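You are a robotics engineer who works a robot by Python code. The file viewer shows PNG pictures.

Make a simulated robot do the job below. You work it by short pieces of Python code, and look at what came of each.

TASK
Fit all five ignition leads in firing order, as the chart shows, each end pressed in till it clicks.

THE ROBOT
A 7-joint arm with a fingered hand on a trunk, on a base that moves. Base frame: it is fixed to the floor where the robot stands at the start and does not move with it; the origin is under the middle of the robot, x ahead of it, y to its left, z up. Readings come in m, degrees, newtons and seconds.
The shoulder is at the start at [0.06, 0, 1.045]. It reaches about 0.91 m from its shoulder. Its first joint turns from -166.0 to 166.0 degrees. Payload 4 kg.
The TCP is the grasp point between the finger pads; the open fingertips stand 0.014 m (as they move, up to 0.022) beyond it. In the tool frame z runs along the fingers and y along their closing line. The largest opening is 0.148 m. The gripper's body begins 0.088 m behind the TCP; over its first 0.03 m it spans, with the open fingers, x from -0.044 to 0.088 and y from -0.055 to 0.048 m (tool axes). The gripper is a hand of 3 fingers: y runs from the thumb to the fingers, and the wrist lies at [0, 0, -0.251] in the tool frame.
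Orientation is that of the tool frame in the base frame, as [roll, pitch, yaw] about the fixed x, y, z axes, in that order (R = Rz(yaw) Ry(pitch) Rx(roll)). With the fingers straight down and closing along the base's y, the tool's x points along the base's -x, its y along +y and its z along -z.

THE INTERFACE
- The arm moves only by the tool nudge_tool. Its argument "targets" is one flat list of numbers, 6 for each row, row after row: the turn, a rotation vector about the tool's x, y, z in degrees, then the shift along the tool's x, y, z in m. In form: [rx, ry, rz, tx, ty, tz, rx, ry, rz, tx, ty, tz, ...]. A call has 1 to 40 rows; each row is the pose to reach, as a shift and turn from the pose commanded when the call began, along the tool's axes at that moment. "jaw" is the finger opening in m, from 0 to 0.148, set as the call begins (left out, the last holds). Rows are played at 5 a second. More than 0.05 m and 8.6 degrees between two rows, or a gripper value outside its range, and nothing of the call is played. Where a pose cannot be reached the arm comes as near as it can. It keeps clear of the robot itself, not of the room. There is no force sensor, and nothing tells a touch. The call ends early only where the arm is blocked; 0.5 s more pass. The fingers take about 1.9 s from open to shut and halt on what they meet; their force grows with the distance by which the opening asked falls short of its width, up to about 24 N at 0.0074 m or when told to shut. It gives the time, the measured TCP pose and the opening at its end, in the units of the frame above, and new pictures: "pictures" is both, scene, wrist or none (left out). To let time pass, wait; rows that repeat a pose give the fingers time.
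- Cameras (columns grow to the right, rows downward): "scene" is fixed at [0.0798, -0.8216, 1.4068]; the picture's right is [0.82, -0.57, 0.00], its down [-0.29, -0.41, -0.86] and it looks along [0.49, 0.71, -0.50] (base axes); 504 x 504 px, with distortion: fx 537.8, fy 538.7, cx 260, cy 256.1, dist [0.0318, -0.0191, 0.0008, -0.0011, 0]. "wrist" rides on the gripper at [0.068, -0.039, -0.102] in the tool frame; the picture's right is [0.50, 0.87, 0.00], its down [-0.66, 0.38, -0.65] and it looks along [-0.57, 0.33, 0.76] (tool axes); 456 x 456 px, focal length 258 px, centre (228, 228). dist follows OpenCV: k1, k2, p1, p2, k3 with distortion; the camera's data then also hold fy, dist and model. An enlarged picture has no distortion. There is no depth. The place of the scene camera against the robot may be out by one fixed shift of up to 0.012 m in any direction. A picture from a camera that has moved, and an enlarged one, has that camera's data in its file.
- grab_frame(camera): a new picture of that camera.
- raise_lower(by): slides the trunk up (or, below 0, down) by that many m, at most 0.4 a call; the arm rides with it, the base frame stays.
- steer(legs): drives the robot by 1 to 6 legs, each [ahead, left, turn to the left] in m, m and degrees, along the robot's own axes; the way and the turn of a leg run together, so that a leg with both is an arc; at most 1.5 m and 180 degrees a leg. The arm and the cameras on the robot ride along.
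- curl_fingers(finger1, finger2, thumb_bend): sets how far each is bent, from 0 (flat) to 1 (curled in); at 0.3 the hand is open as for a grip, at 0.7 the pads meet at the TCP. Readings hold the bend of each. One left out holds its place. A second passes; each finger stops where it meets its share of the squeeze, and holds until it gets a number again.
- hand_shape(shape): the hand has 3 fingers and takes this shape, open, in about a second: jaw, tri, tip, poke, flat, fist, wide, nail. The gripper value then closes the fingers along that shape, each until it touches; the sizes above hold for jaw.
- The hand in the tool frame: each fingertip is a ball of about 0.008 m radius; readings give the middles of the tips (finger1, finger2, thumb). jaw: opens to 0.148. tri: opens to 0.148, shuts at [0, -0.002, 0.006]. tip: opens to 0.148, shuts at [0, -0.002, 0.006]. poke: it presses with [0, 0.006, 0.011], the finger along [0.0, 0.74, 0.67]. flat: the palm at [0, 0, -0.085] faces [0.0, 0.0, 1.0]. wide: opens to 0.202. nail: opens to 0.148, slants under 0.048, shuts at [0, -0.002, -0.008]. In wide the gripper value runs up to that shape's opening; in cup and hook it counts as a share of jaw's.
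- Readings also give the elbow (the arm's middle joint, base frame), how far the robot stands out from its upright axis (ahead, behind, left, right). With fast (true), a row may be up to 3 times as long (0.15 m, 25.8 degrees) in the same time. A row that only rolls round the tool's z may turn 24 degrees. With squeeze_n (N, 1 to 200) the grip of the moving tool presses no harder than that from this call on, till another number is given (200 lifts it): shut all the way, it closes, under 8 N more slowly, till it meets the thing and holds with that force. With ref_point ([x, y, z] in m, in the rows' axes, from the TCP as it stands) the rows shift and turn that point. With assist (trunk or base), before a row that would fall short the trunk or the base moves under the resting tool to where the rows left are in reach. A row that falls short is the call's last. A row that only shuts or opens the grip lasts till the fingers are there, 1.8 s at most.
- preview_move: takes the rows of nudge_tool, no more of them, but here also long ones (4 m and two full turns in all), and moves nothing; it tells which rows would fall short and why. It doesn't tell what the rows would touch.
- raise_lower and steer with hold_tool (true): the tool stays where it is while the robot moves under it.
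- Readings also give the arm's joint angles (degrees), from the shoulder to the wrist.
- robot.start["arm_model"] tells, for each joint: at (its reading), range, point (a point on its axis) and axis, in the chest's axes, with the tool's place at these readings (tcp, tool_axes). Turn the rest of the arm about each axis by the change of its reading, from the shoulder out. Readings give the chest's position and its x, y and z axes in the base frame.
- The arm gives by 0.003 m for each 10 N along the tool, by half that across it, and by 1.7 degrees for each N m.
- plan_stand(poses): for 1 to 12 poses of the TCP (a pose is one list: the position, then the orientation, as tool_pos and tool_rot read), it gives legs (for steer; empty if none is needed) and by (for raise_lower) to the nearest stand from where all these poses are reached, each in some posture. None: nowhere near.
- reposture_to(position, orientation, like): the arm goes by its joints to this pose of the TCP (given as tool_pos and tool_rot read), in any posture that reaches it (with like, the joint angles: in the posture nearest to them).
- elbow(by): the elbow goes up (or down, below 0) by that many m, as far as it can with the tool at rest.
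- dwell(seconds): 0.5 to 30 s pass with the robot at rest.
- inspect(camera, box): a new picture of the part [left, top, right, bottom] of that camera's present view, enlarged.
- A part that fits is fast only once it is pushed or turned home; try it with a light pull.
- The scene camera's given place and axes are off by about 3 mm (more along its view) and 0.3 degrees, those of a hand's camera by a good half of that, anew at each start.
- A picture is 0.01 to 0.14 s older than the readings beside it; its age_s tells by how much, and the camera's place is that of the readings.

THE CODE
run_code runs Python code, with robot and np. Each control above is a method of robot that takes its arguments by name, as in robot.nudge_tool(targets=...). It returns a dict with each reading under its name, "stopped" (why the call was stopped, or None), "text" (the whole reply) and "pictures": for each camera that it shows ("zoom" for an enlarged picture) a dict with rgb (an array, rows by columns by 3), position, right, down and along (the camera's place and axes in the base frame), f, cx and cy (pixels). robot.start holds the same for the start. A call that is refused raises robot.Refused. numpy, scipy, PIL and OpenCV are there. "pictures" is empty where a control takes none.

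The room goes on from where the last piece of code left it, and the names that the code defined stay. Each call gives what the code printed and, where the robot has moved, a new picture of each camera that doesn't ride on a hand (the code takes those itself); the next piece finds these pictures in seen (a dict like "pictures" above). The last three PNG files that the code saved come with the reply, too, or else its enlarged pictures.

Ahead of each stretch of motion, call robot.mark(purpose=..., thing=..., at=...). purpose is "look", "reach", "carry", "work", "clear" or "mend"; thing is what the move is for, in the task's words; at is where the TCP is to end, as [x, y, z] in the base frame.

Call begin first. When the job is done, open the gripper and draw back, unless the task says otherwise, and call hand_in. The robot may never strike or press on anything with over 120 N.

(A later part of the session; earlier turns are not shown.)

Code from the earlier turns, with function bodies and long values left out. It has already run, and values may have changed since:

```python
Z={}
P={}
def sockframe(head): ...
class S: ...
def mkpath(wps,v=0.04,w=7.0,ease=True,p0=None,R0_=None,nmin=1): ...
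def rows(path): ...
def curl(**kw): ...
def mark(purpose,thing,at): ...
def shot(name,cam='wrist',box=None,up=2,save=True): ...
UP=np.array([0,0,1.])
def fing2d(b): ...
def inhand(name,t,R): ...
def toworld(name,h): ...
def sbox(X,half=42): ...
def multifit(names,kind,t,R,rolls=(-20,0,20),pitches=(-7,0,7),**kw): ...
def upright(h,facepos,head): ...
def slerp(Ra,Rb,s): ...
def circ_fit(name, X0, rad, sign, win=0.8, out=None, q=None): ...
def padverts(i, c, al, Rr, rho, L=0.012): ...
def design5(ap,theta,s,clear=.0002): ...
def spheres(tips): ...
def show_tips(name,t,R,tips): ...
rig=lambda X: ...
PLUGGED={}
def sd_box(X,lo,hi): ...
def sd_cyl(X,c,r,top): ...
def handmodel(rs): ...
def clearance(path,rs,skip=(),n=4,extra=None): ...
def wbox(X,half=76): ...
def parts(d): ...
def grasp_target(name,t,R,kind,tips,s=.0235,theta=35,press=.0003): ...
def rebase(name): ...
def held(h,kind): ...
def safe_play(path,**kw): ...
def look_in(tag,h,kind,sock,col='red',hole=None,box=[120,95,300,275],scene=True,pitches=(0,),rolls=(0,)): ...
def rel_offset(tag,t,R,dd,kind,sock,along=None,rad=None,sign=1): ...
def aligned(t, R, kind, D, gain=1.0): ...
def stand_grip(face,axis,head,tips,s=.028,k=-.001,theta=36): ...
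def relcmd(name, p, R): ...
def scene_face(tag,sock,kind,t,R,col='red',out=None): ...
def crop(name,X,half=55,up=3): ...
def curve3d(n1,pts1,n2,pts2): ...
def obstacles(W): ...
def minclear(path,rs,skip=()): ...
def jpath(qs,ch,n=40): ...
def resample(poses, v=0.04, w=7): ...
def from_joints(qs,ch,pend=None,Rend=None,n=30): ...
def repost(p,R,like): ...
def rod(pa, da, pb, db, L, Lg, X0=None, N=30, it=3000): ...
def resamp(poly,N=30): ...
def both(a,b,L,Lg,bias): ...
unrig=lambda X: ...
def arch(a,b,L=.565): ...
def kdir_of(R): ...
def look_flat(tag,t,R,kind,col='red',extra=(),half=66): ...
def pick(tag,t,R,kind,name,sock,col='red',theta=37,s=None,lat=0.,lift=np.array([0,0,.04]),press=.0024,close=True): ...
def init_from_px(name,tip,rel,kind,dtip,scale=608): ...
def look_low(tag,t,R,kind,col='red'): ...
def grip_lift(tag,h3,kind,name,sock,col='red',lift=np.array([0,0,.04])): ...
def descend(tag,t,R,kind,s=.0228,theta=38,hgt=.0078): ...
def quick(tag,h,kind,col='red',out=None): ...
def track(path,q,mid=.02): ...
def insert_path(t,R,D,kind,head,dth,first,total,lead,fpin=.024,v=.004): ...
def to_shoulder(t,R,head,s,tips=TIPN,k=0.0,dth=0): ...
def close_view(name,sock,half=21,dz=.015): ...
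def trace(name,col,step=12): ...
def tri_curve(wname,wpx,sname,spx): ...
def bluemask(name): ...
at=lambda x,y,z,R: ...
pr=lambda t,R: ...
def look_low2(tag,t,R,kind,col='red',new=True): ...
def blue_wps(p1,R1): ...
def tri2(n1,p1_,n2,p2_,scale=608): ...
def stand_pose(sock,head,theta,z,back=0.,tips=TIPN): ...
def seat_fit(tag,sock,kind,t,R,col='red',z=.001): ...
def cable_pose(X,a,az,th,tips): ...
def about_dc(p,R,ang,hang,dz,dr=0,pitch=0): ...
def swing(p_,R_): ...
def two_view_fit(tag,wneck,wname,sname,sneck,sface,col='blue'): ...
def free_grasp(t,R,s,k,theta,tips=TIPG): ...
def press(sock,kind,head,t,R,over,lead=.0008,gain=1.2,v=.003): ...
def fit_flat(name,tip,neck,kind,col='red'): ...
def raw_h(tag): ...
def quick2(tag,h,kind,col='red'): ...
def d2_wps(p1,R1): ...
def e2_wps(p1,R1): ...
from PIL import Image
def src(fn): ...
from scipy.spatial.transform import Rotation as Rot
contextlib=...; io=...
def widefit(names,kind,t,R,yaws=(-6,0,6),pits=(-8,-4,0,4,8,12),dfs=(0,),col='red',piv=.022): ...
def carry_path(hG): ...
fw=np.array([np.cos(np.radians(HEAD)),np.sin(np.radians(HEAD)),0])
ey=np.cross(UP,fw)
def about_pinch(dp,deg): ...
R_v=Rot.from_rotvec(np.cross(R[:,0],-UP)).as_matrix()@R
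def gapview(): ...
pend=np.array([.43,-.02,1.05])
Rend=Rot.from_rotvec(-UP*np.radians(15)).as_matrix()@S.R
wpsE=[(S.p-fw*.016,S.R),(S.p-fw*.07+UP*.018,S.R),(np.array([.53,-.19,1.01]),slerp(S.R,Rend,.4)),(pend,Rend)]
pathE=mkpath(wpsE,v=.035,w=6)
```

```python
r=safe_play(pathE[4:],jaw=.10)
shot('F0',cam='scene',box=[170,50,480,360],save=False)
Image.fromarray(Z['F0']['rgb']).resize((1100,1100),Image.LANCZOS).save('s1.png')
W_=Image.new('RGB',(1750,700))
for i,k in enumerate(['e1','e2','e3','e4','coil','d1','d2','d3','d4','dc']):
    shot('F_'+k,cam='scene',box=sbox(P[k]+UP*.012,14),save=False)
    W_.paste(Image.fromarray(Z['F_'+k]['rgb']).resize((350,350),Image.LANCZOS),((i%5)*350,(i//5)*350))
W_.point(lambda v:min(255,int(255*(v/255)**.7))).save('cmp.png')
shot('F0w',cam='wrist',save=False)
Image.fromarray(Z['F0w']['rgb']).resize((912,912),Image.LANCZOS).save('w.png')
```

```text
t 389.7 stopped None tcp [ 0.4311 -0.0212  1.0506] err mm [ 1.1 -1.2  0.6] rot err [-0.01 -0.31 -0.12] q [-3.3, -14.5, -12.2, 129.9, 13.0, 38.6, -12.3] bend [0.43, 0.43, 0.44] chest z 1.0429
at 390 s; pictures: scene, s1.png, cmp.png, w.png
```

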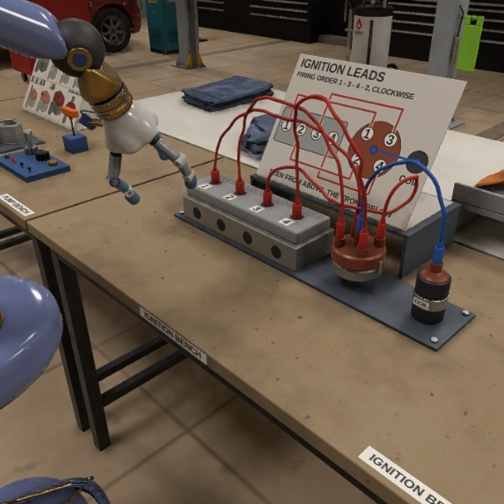

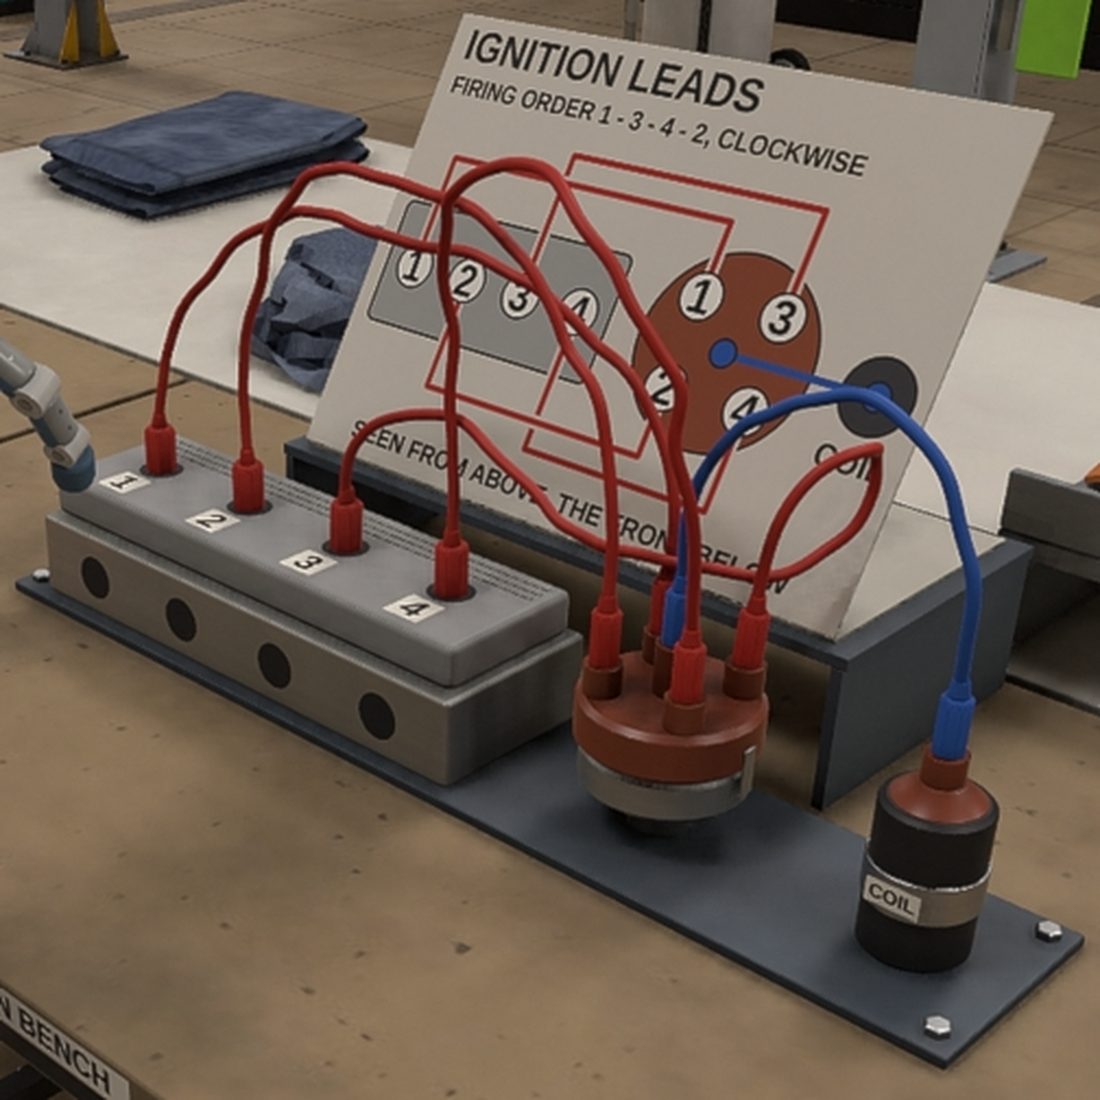

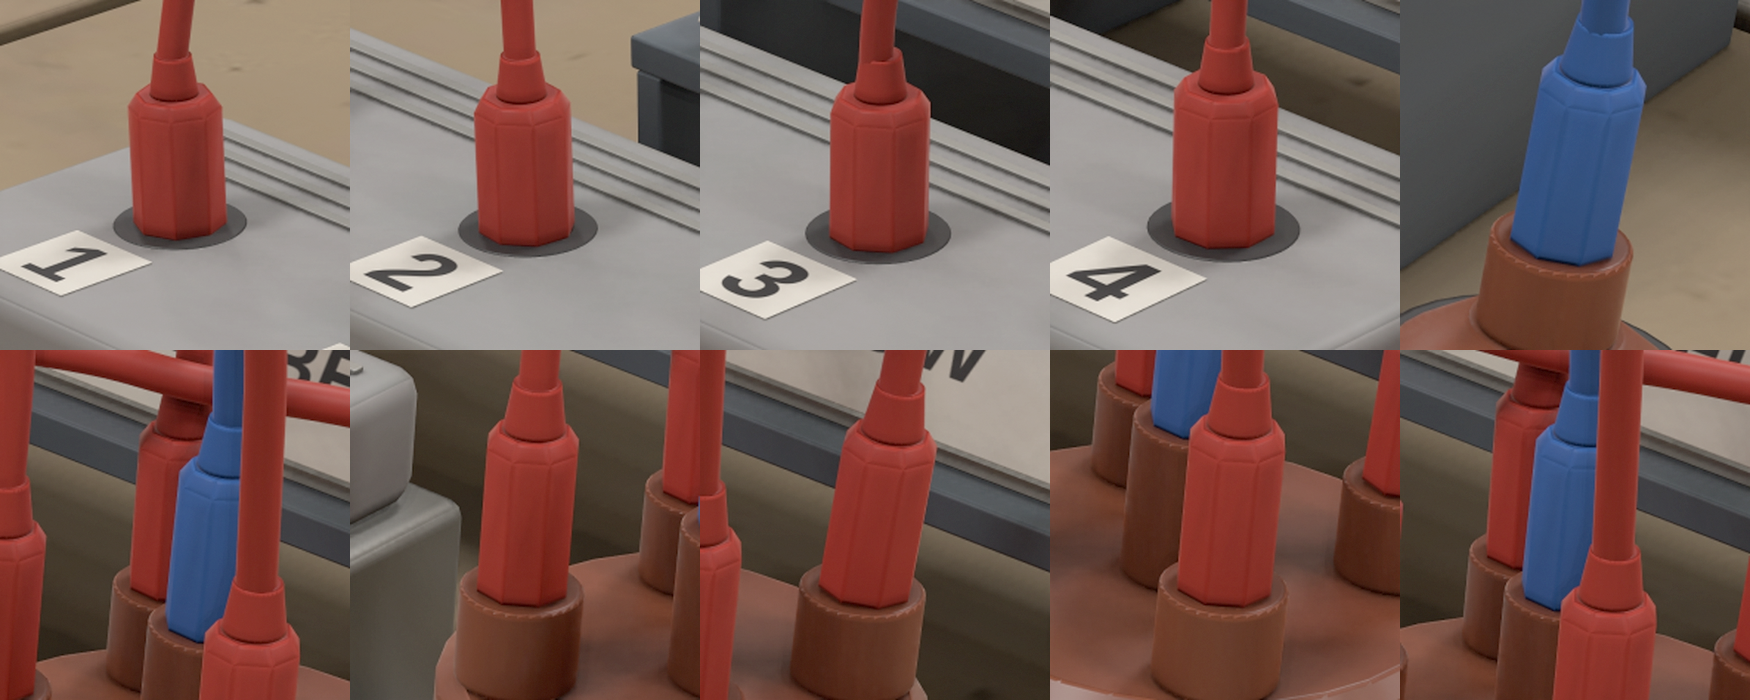

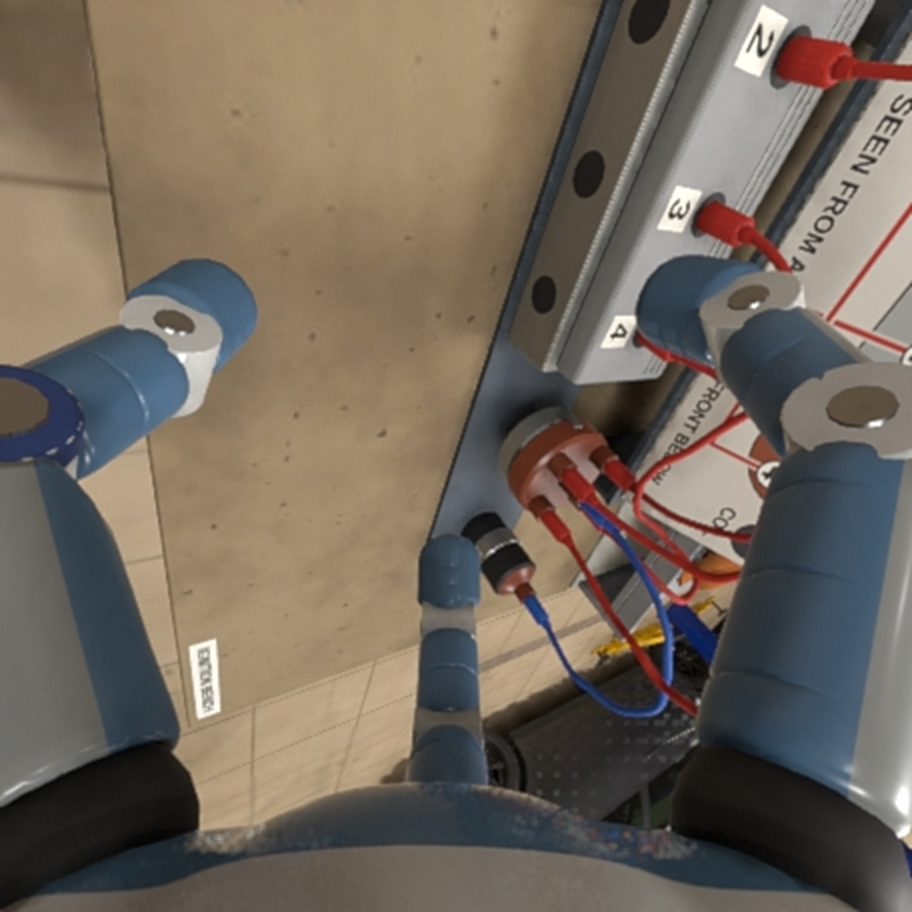

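```python
for k in ['e1','e2','e3','e4','d1','d2','d3','d4','dc','coil']:
    kind=PLUGGED[k]; best=None
    for hd in (0,15,30):
        with contextlib.redirect_stdout(io.StringIO()) as f_:
            try: scene_face('FF'+k,k,kind,P[k].copy(),sockframe(hd),col='blue' if k in('dc','coil') else 'red')
            except Exception as e: print('score 0 err',e)
        s_=f_.getvalue().strip(); sc_=float(s_.split('score')[1].split()[0])
        if best is None or sc_>best[0]: best=(sc_,s_)
    print(k,best[1])
a=robot.start['pictures']['scene']['rgb']; b=robot.grab_frame(camera='scene')['pictures']['scene']['rgb']
d=np.abs(a.astype(int)-b.astype(int)).max(2)
W_=Image.new('RGB',(1512,504))
W_.paste(Image.fromarray(a),(0,0));W_.paste(Image.fromarray(b),(504,0));W_.paste(Image.fromarray(np.clip(d*4,0,255).astype('uint8')).convert('RGB'),(1008,0))
W_.save('cmp.png')
```

```text
e1 FFe1 scene face height mm -0.36 score 68
e2 FFe2 scene face height mm -0.28 score 70
e3 FFe3 scene face height mm 0.06 score 69
e4 FFe4 scene face height mm -0.10 score 80
d1 FFd1 scene face height mm 0.56 score 45
d2 FFd2 scene face height mm -0.20 score 85
d3 FFd3 scene face height mm -0.59 score 79
d4 FFd4 scene face height mm 0.33 score 78
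dc FFdc scene face height mm -0.09 score 44
coil FFcoil scene face height mm -0.01 score 95
at 390 s; pictures: cmp.png
```

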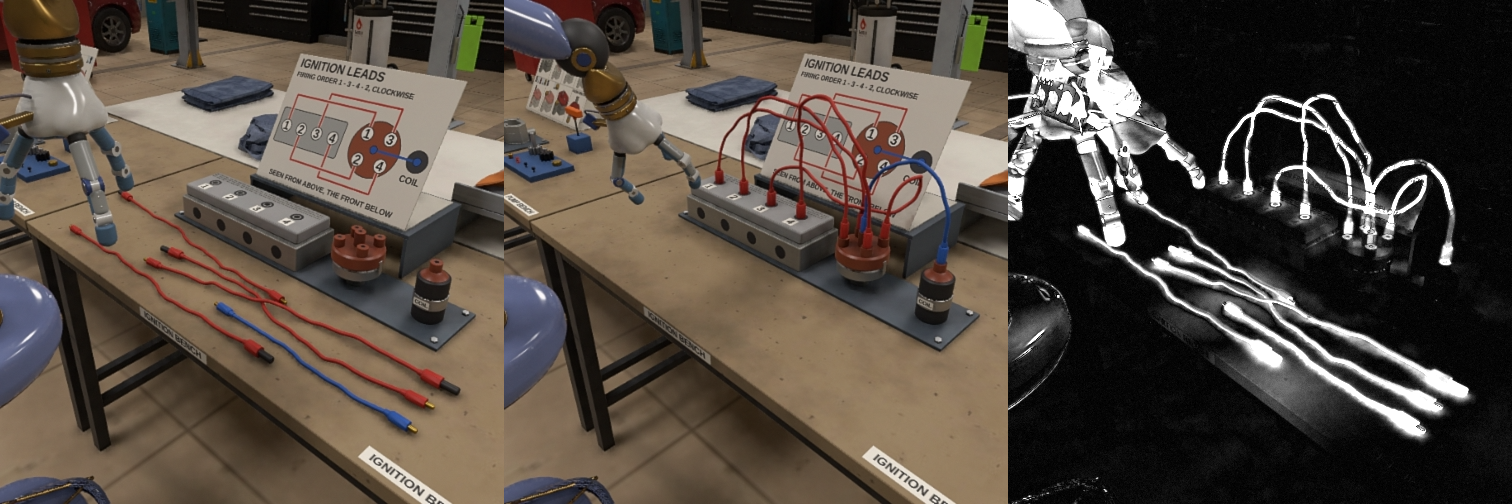

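```python
old=Z['g4']['rgb'].copy()
shot('g4n',cam='scene',box=sbox(P['d4']+UP*.004,10),save=False)
shot('g1n',cam='scene',box=sbox(P['d1']+UP*.004,10),save=False)
W_=Image.new('RGB',(1800,600))
for i,im_ in enumerate([old,Z['g4n']['rgb'],Z['g1n']['rgb']]):
    W_.paste(Image.fromarray(im_).resize((600,600),Image.LANCZOS),(i*600,0))
W_.point(lambda v:min(255,int(255*(v/255)**.6))).save('cmp.png')
print(scene_face('FG','d4','g',P['d4'].copy(),R_v))
```

```text
FG scene face height mm -0.34 score 82
(array([ 0.7275, -0.2208,  0.9105]), array([[ 0.0076,  0.7228, -0.6911],
       [-0.0029, -0.6911, -0.7228],
       [-1.    ,  0.0075, -0.0032]]))
at 390 s; pictures: cmp.png
```

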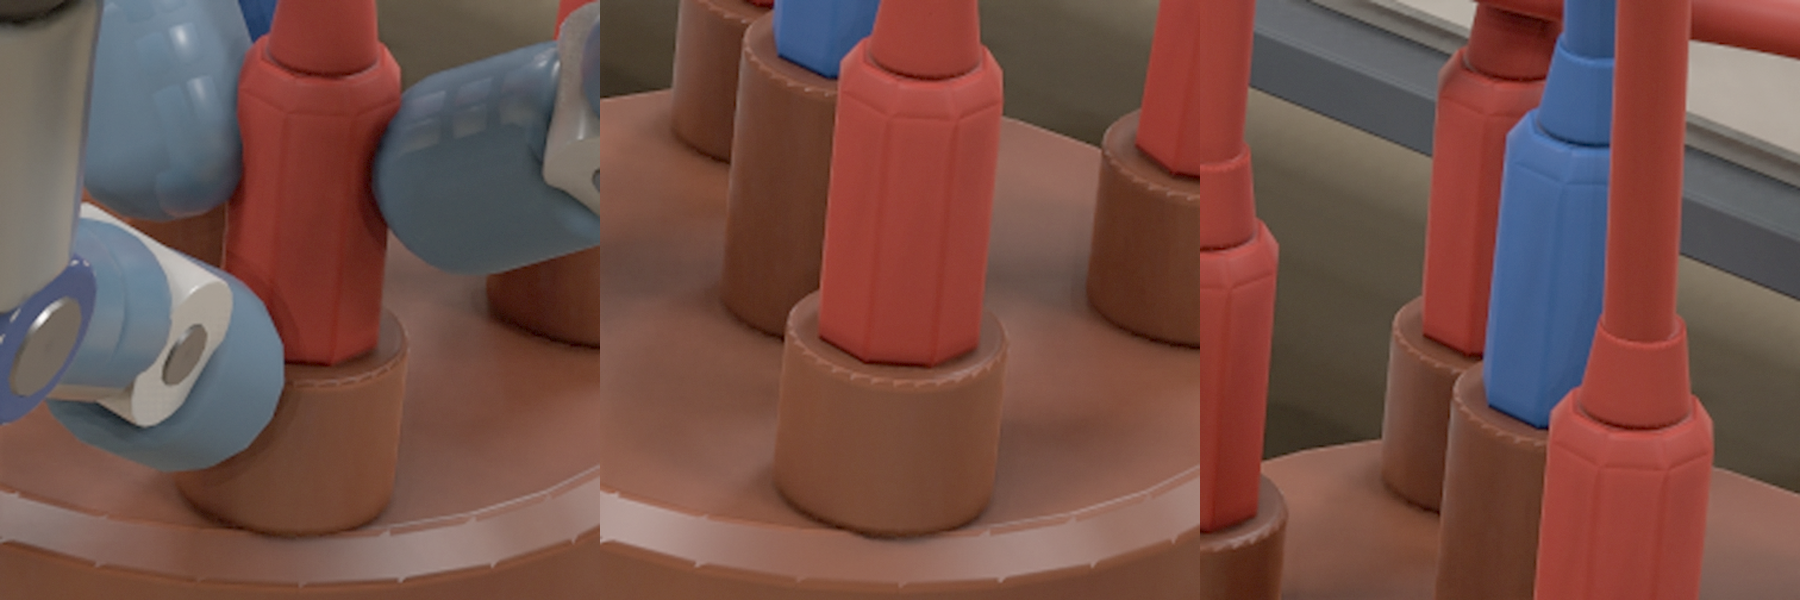

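Request:
hand_in()

```text
Handed in.
```

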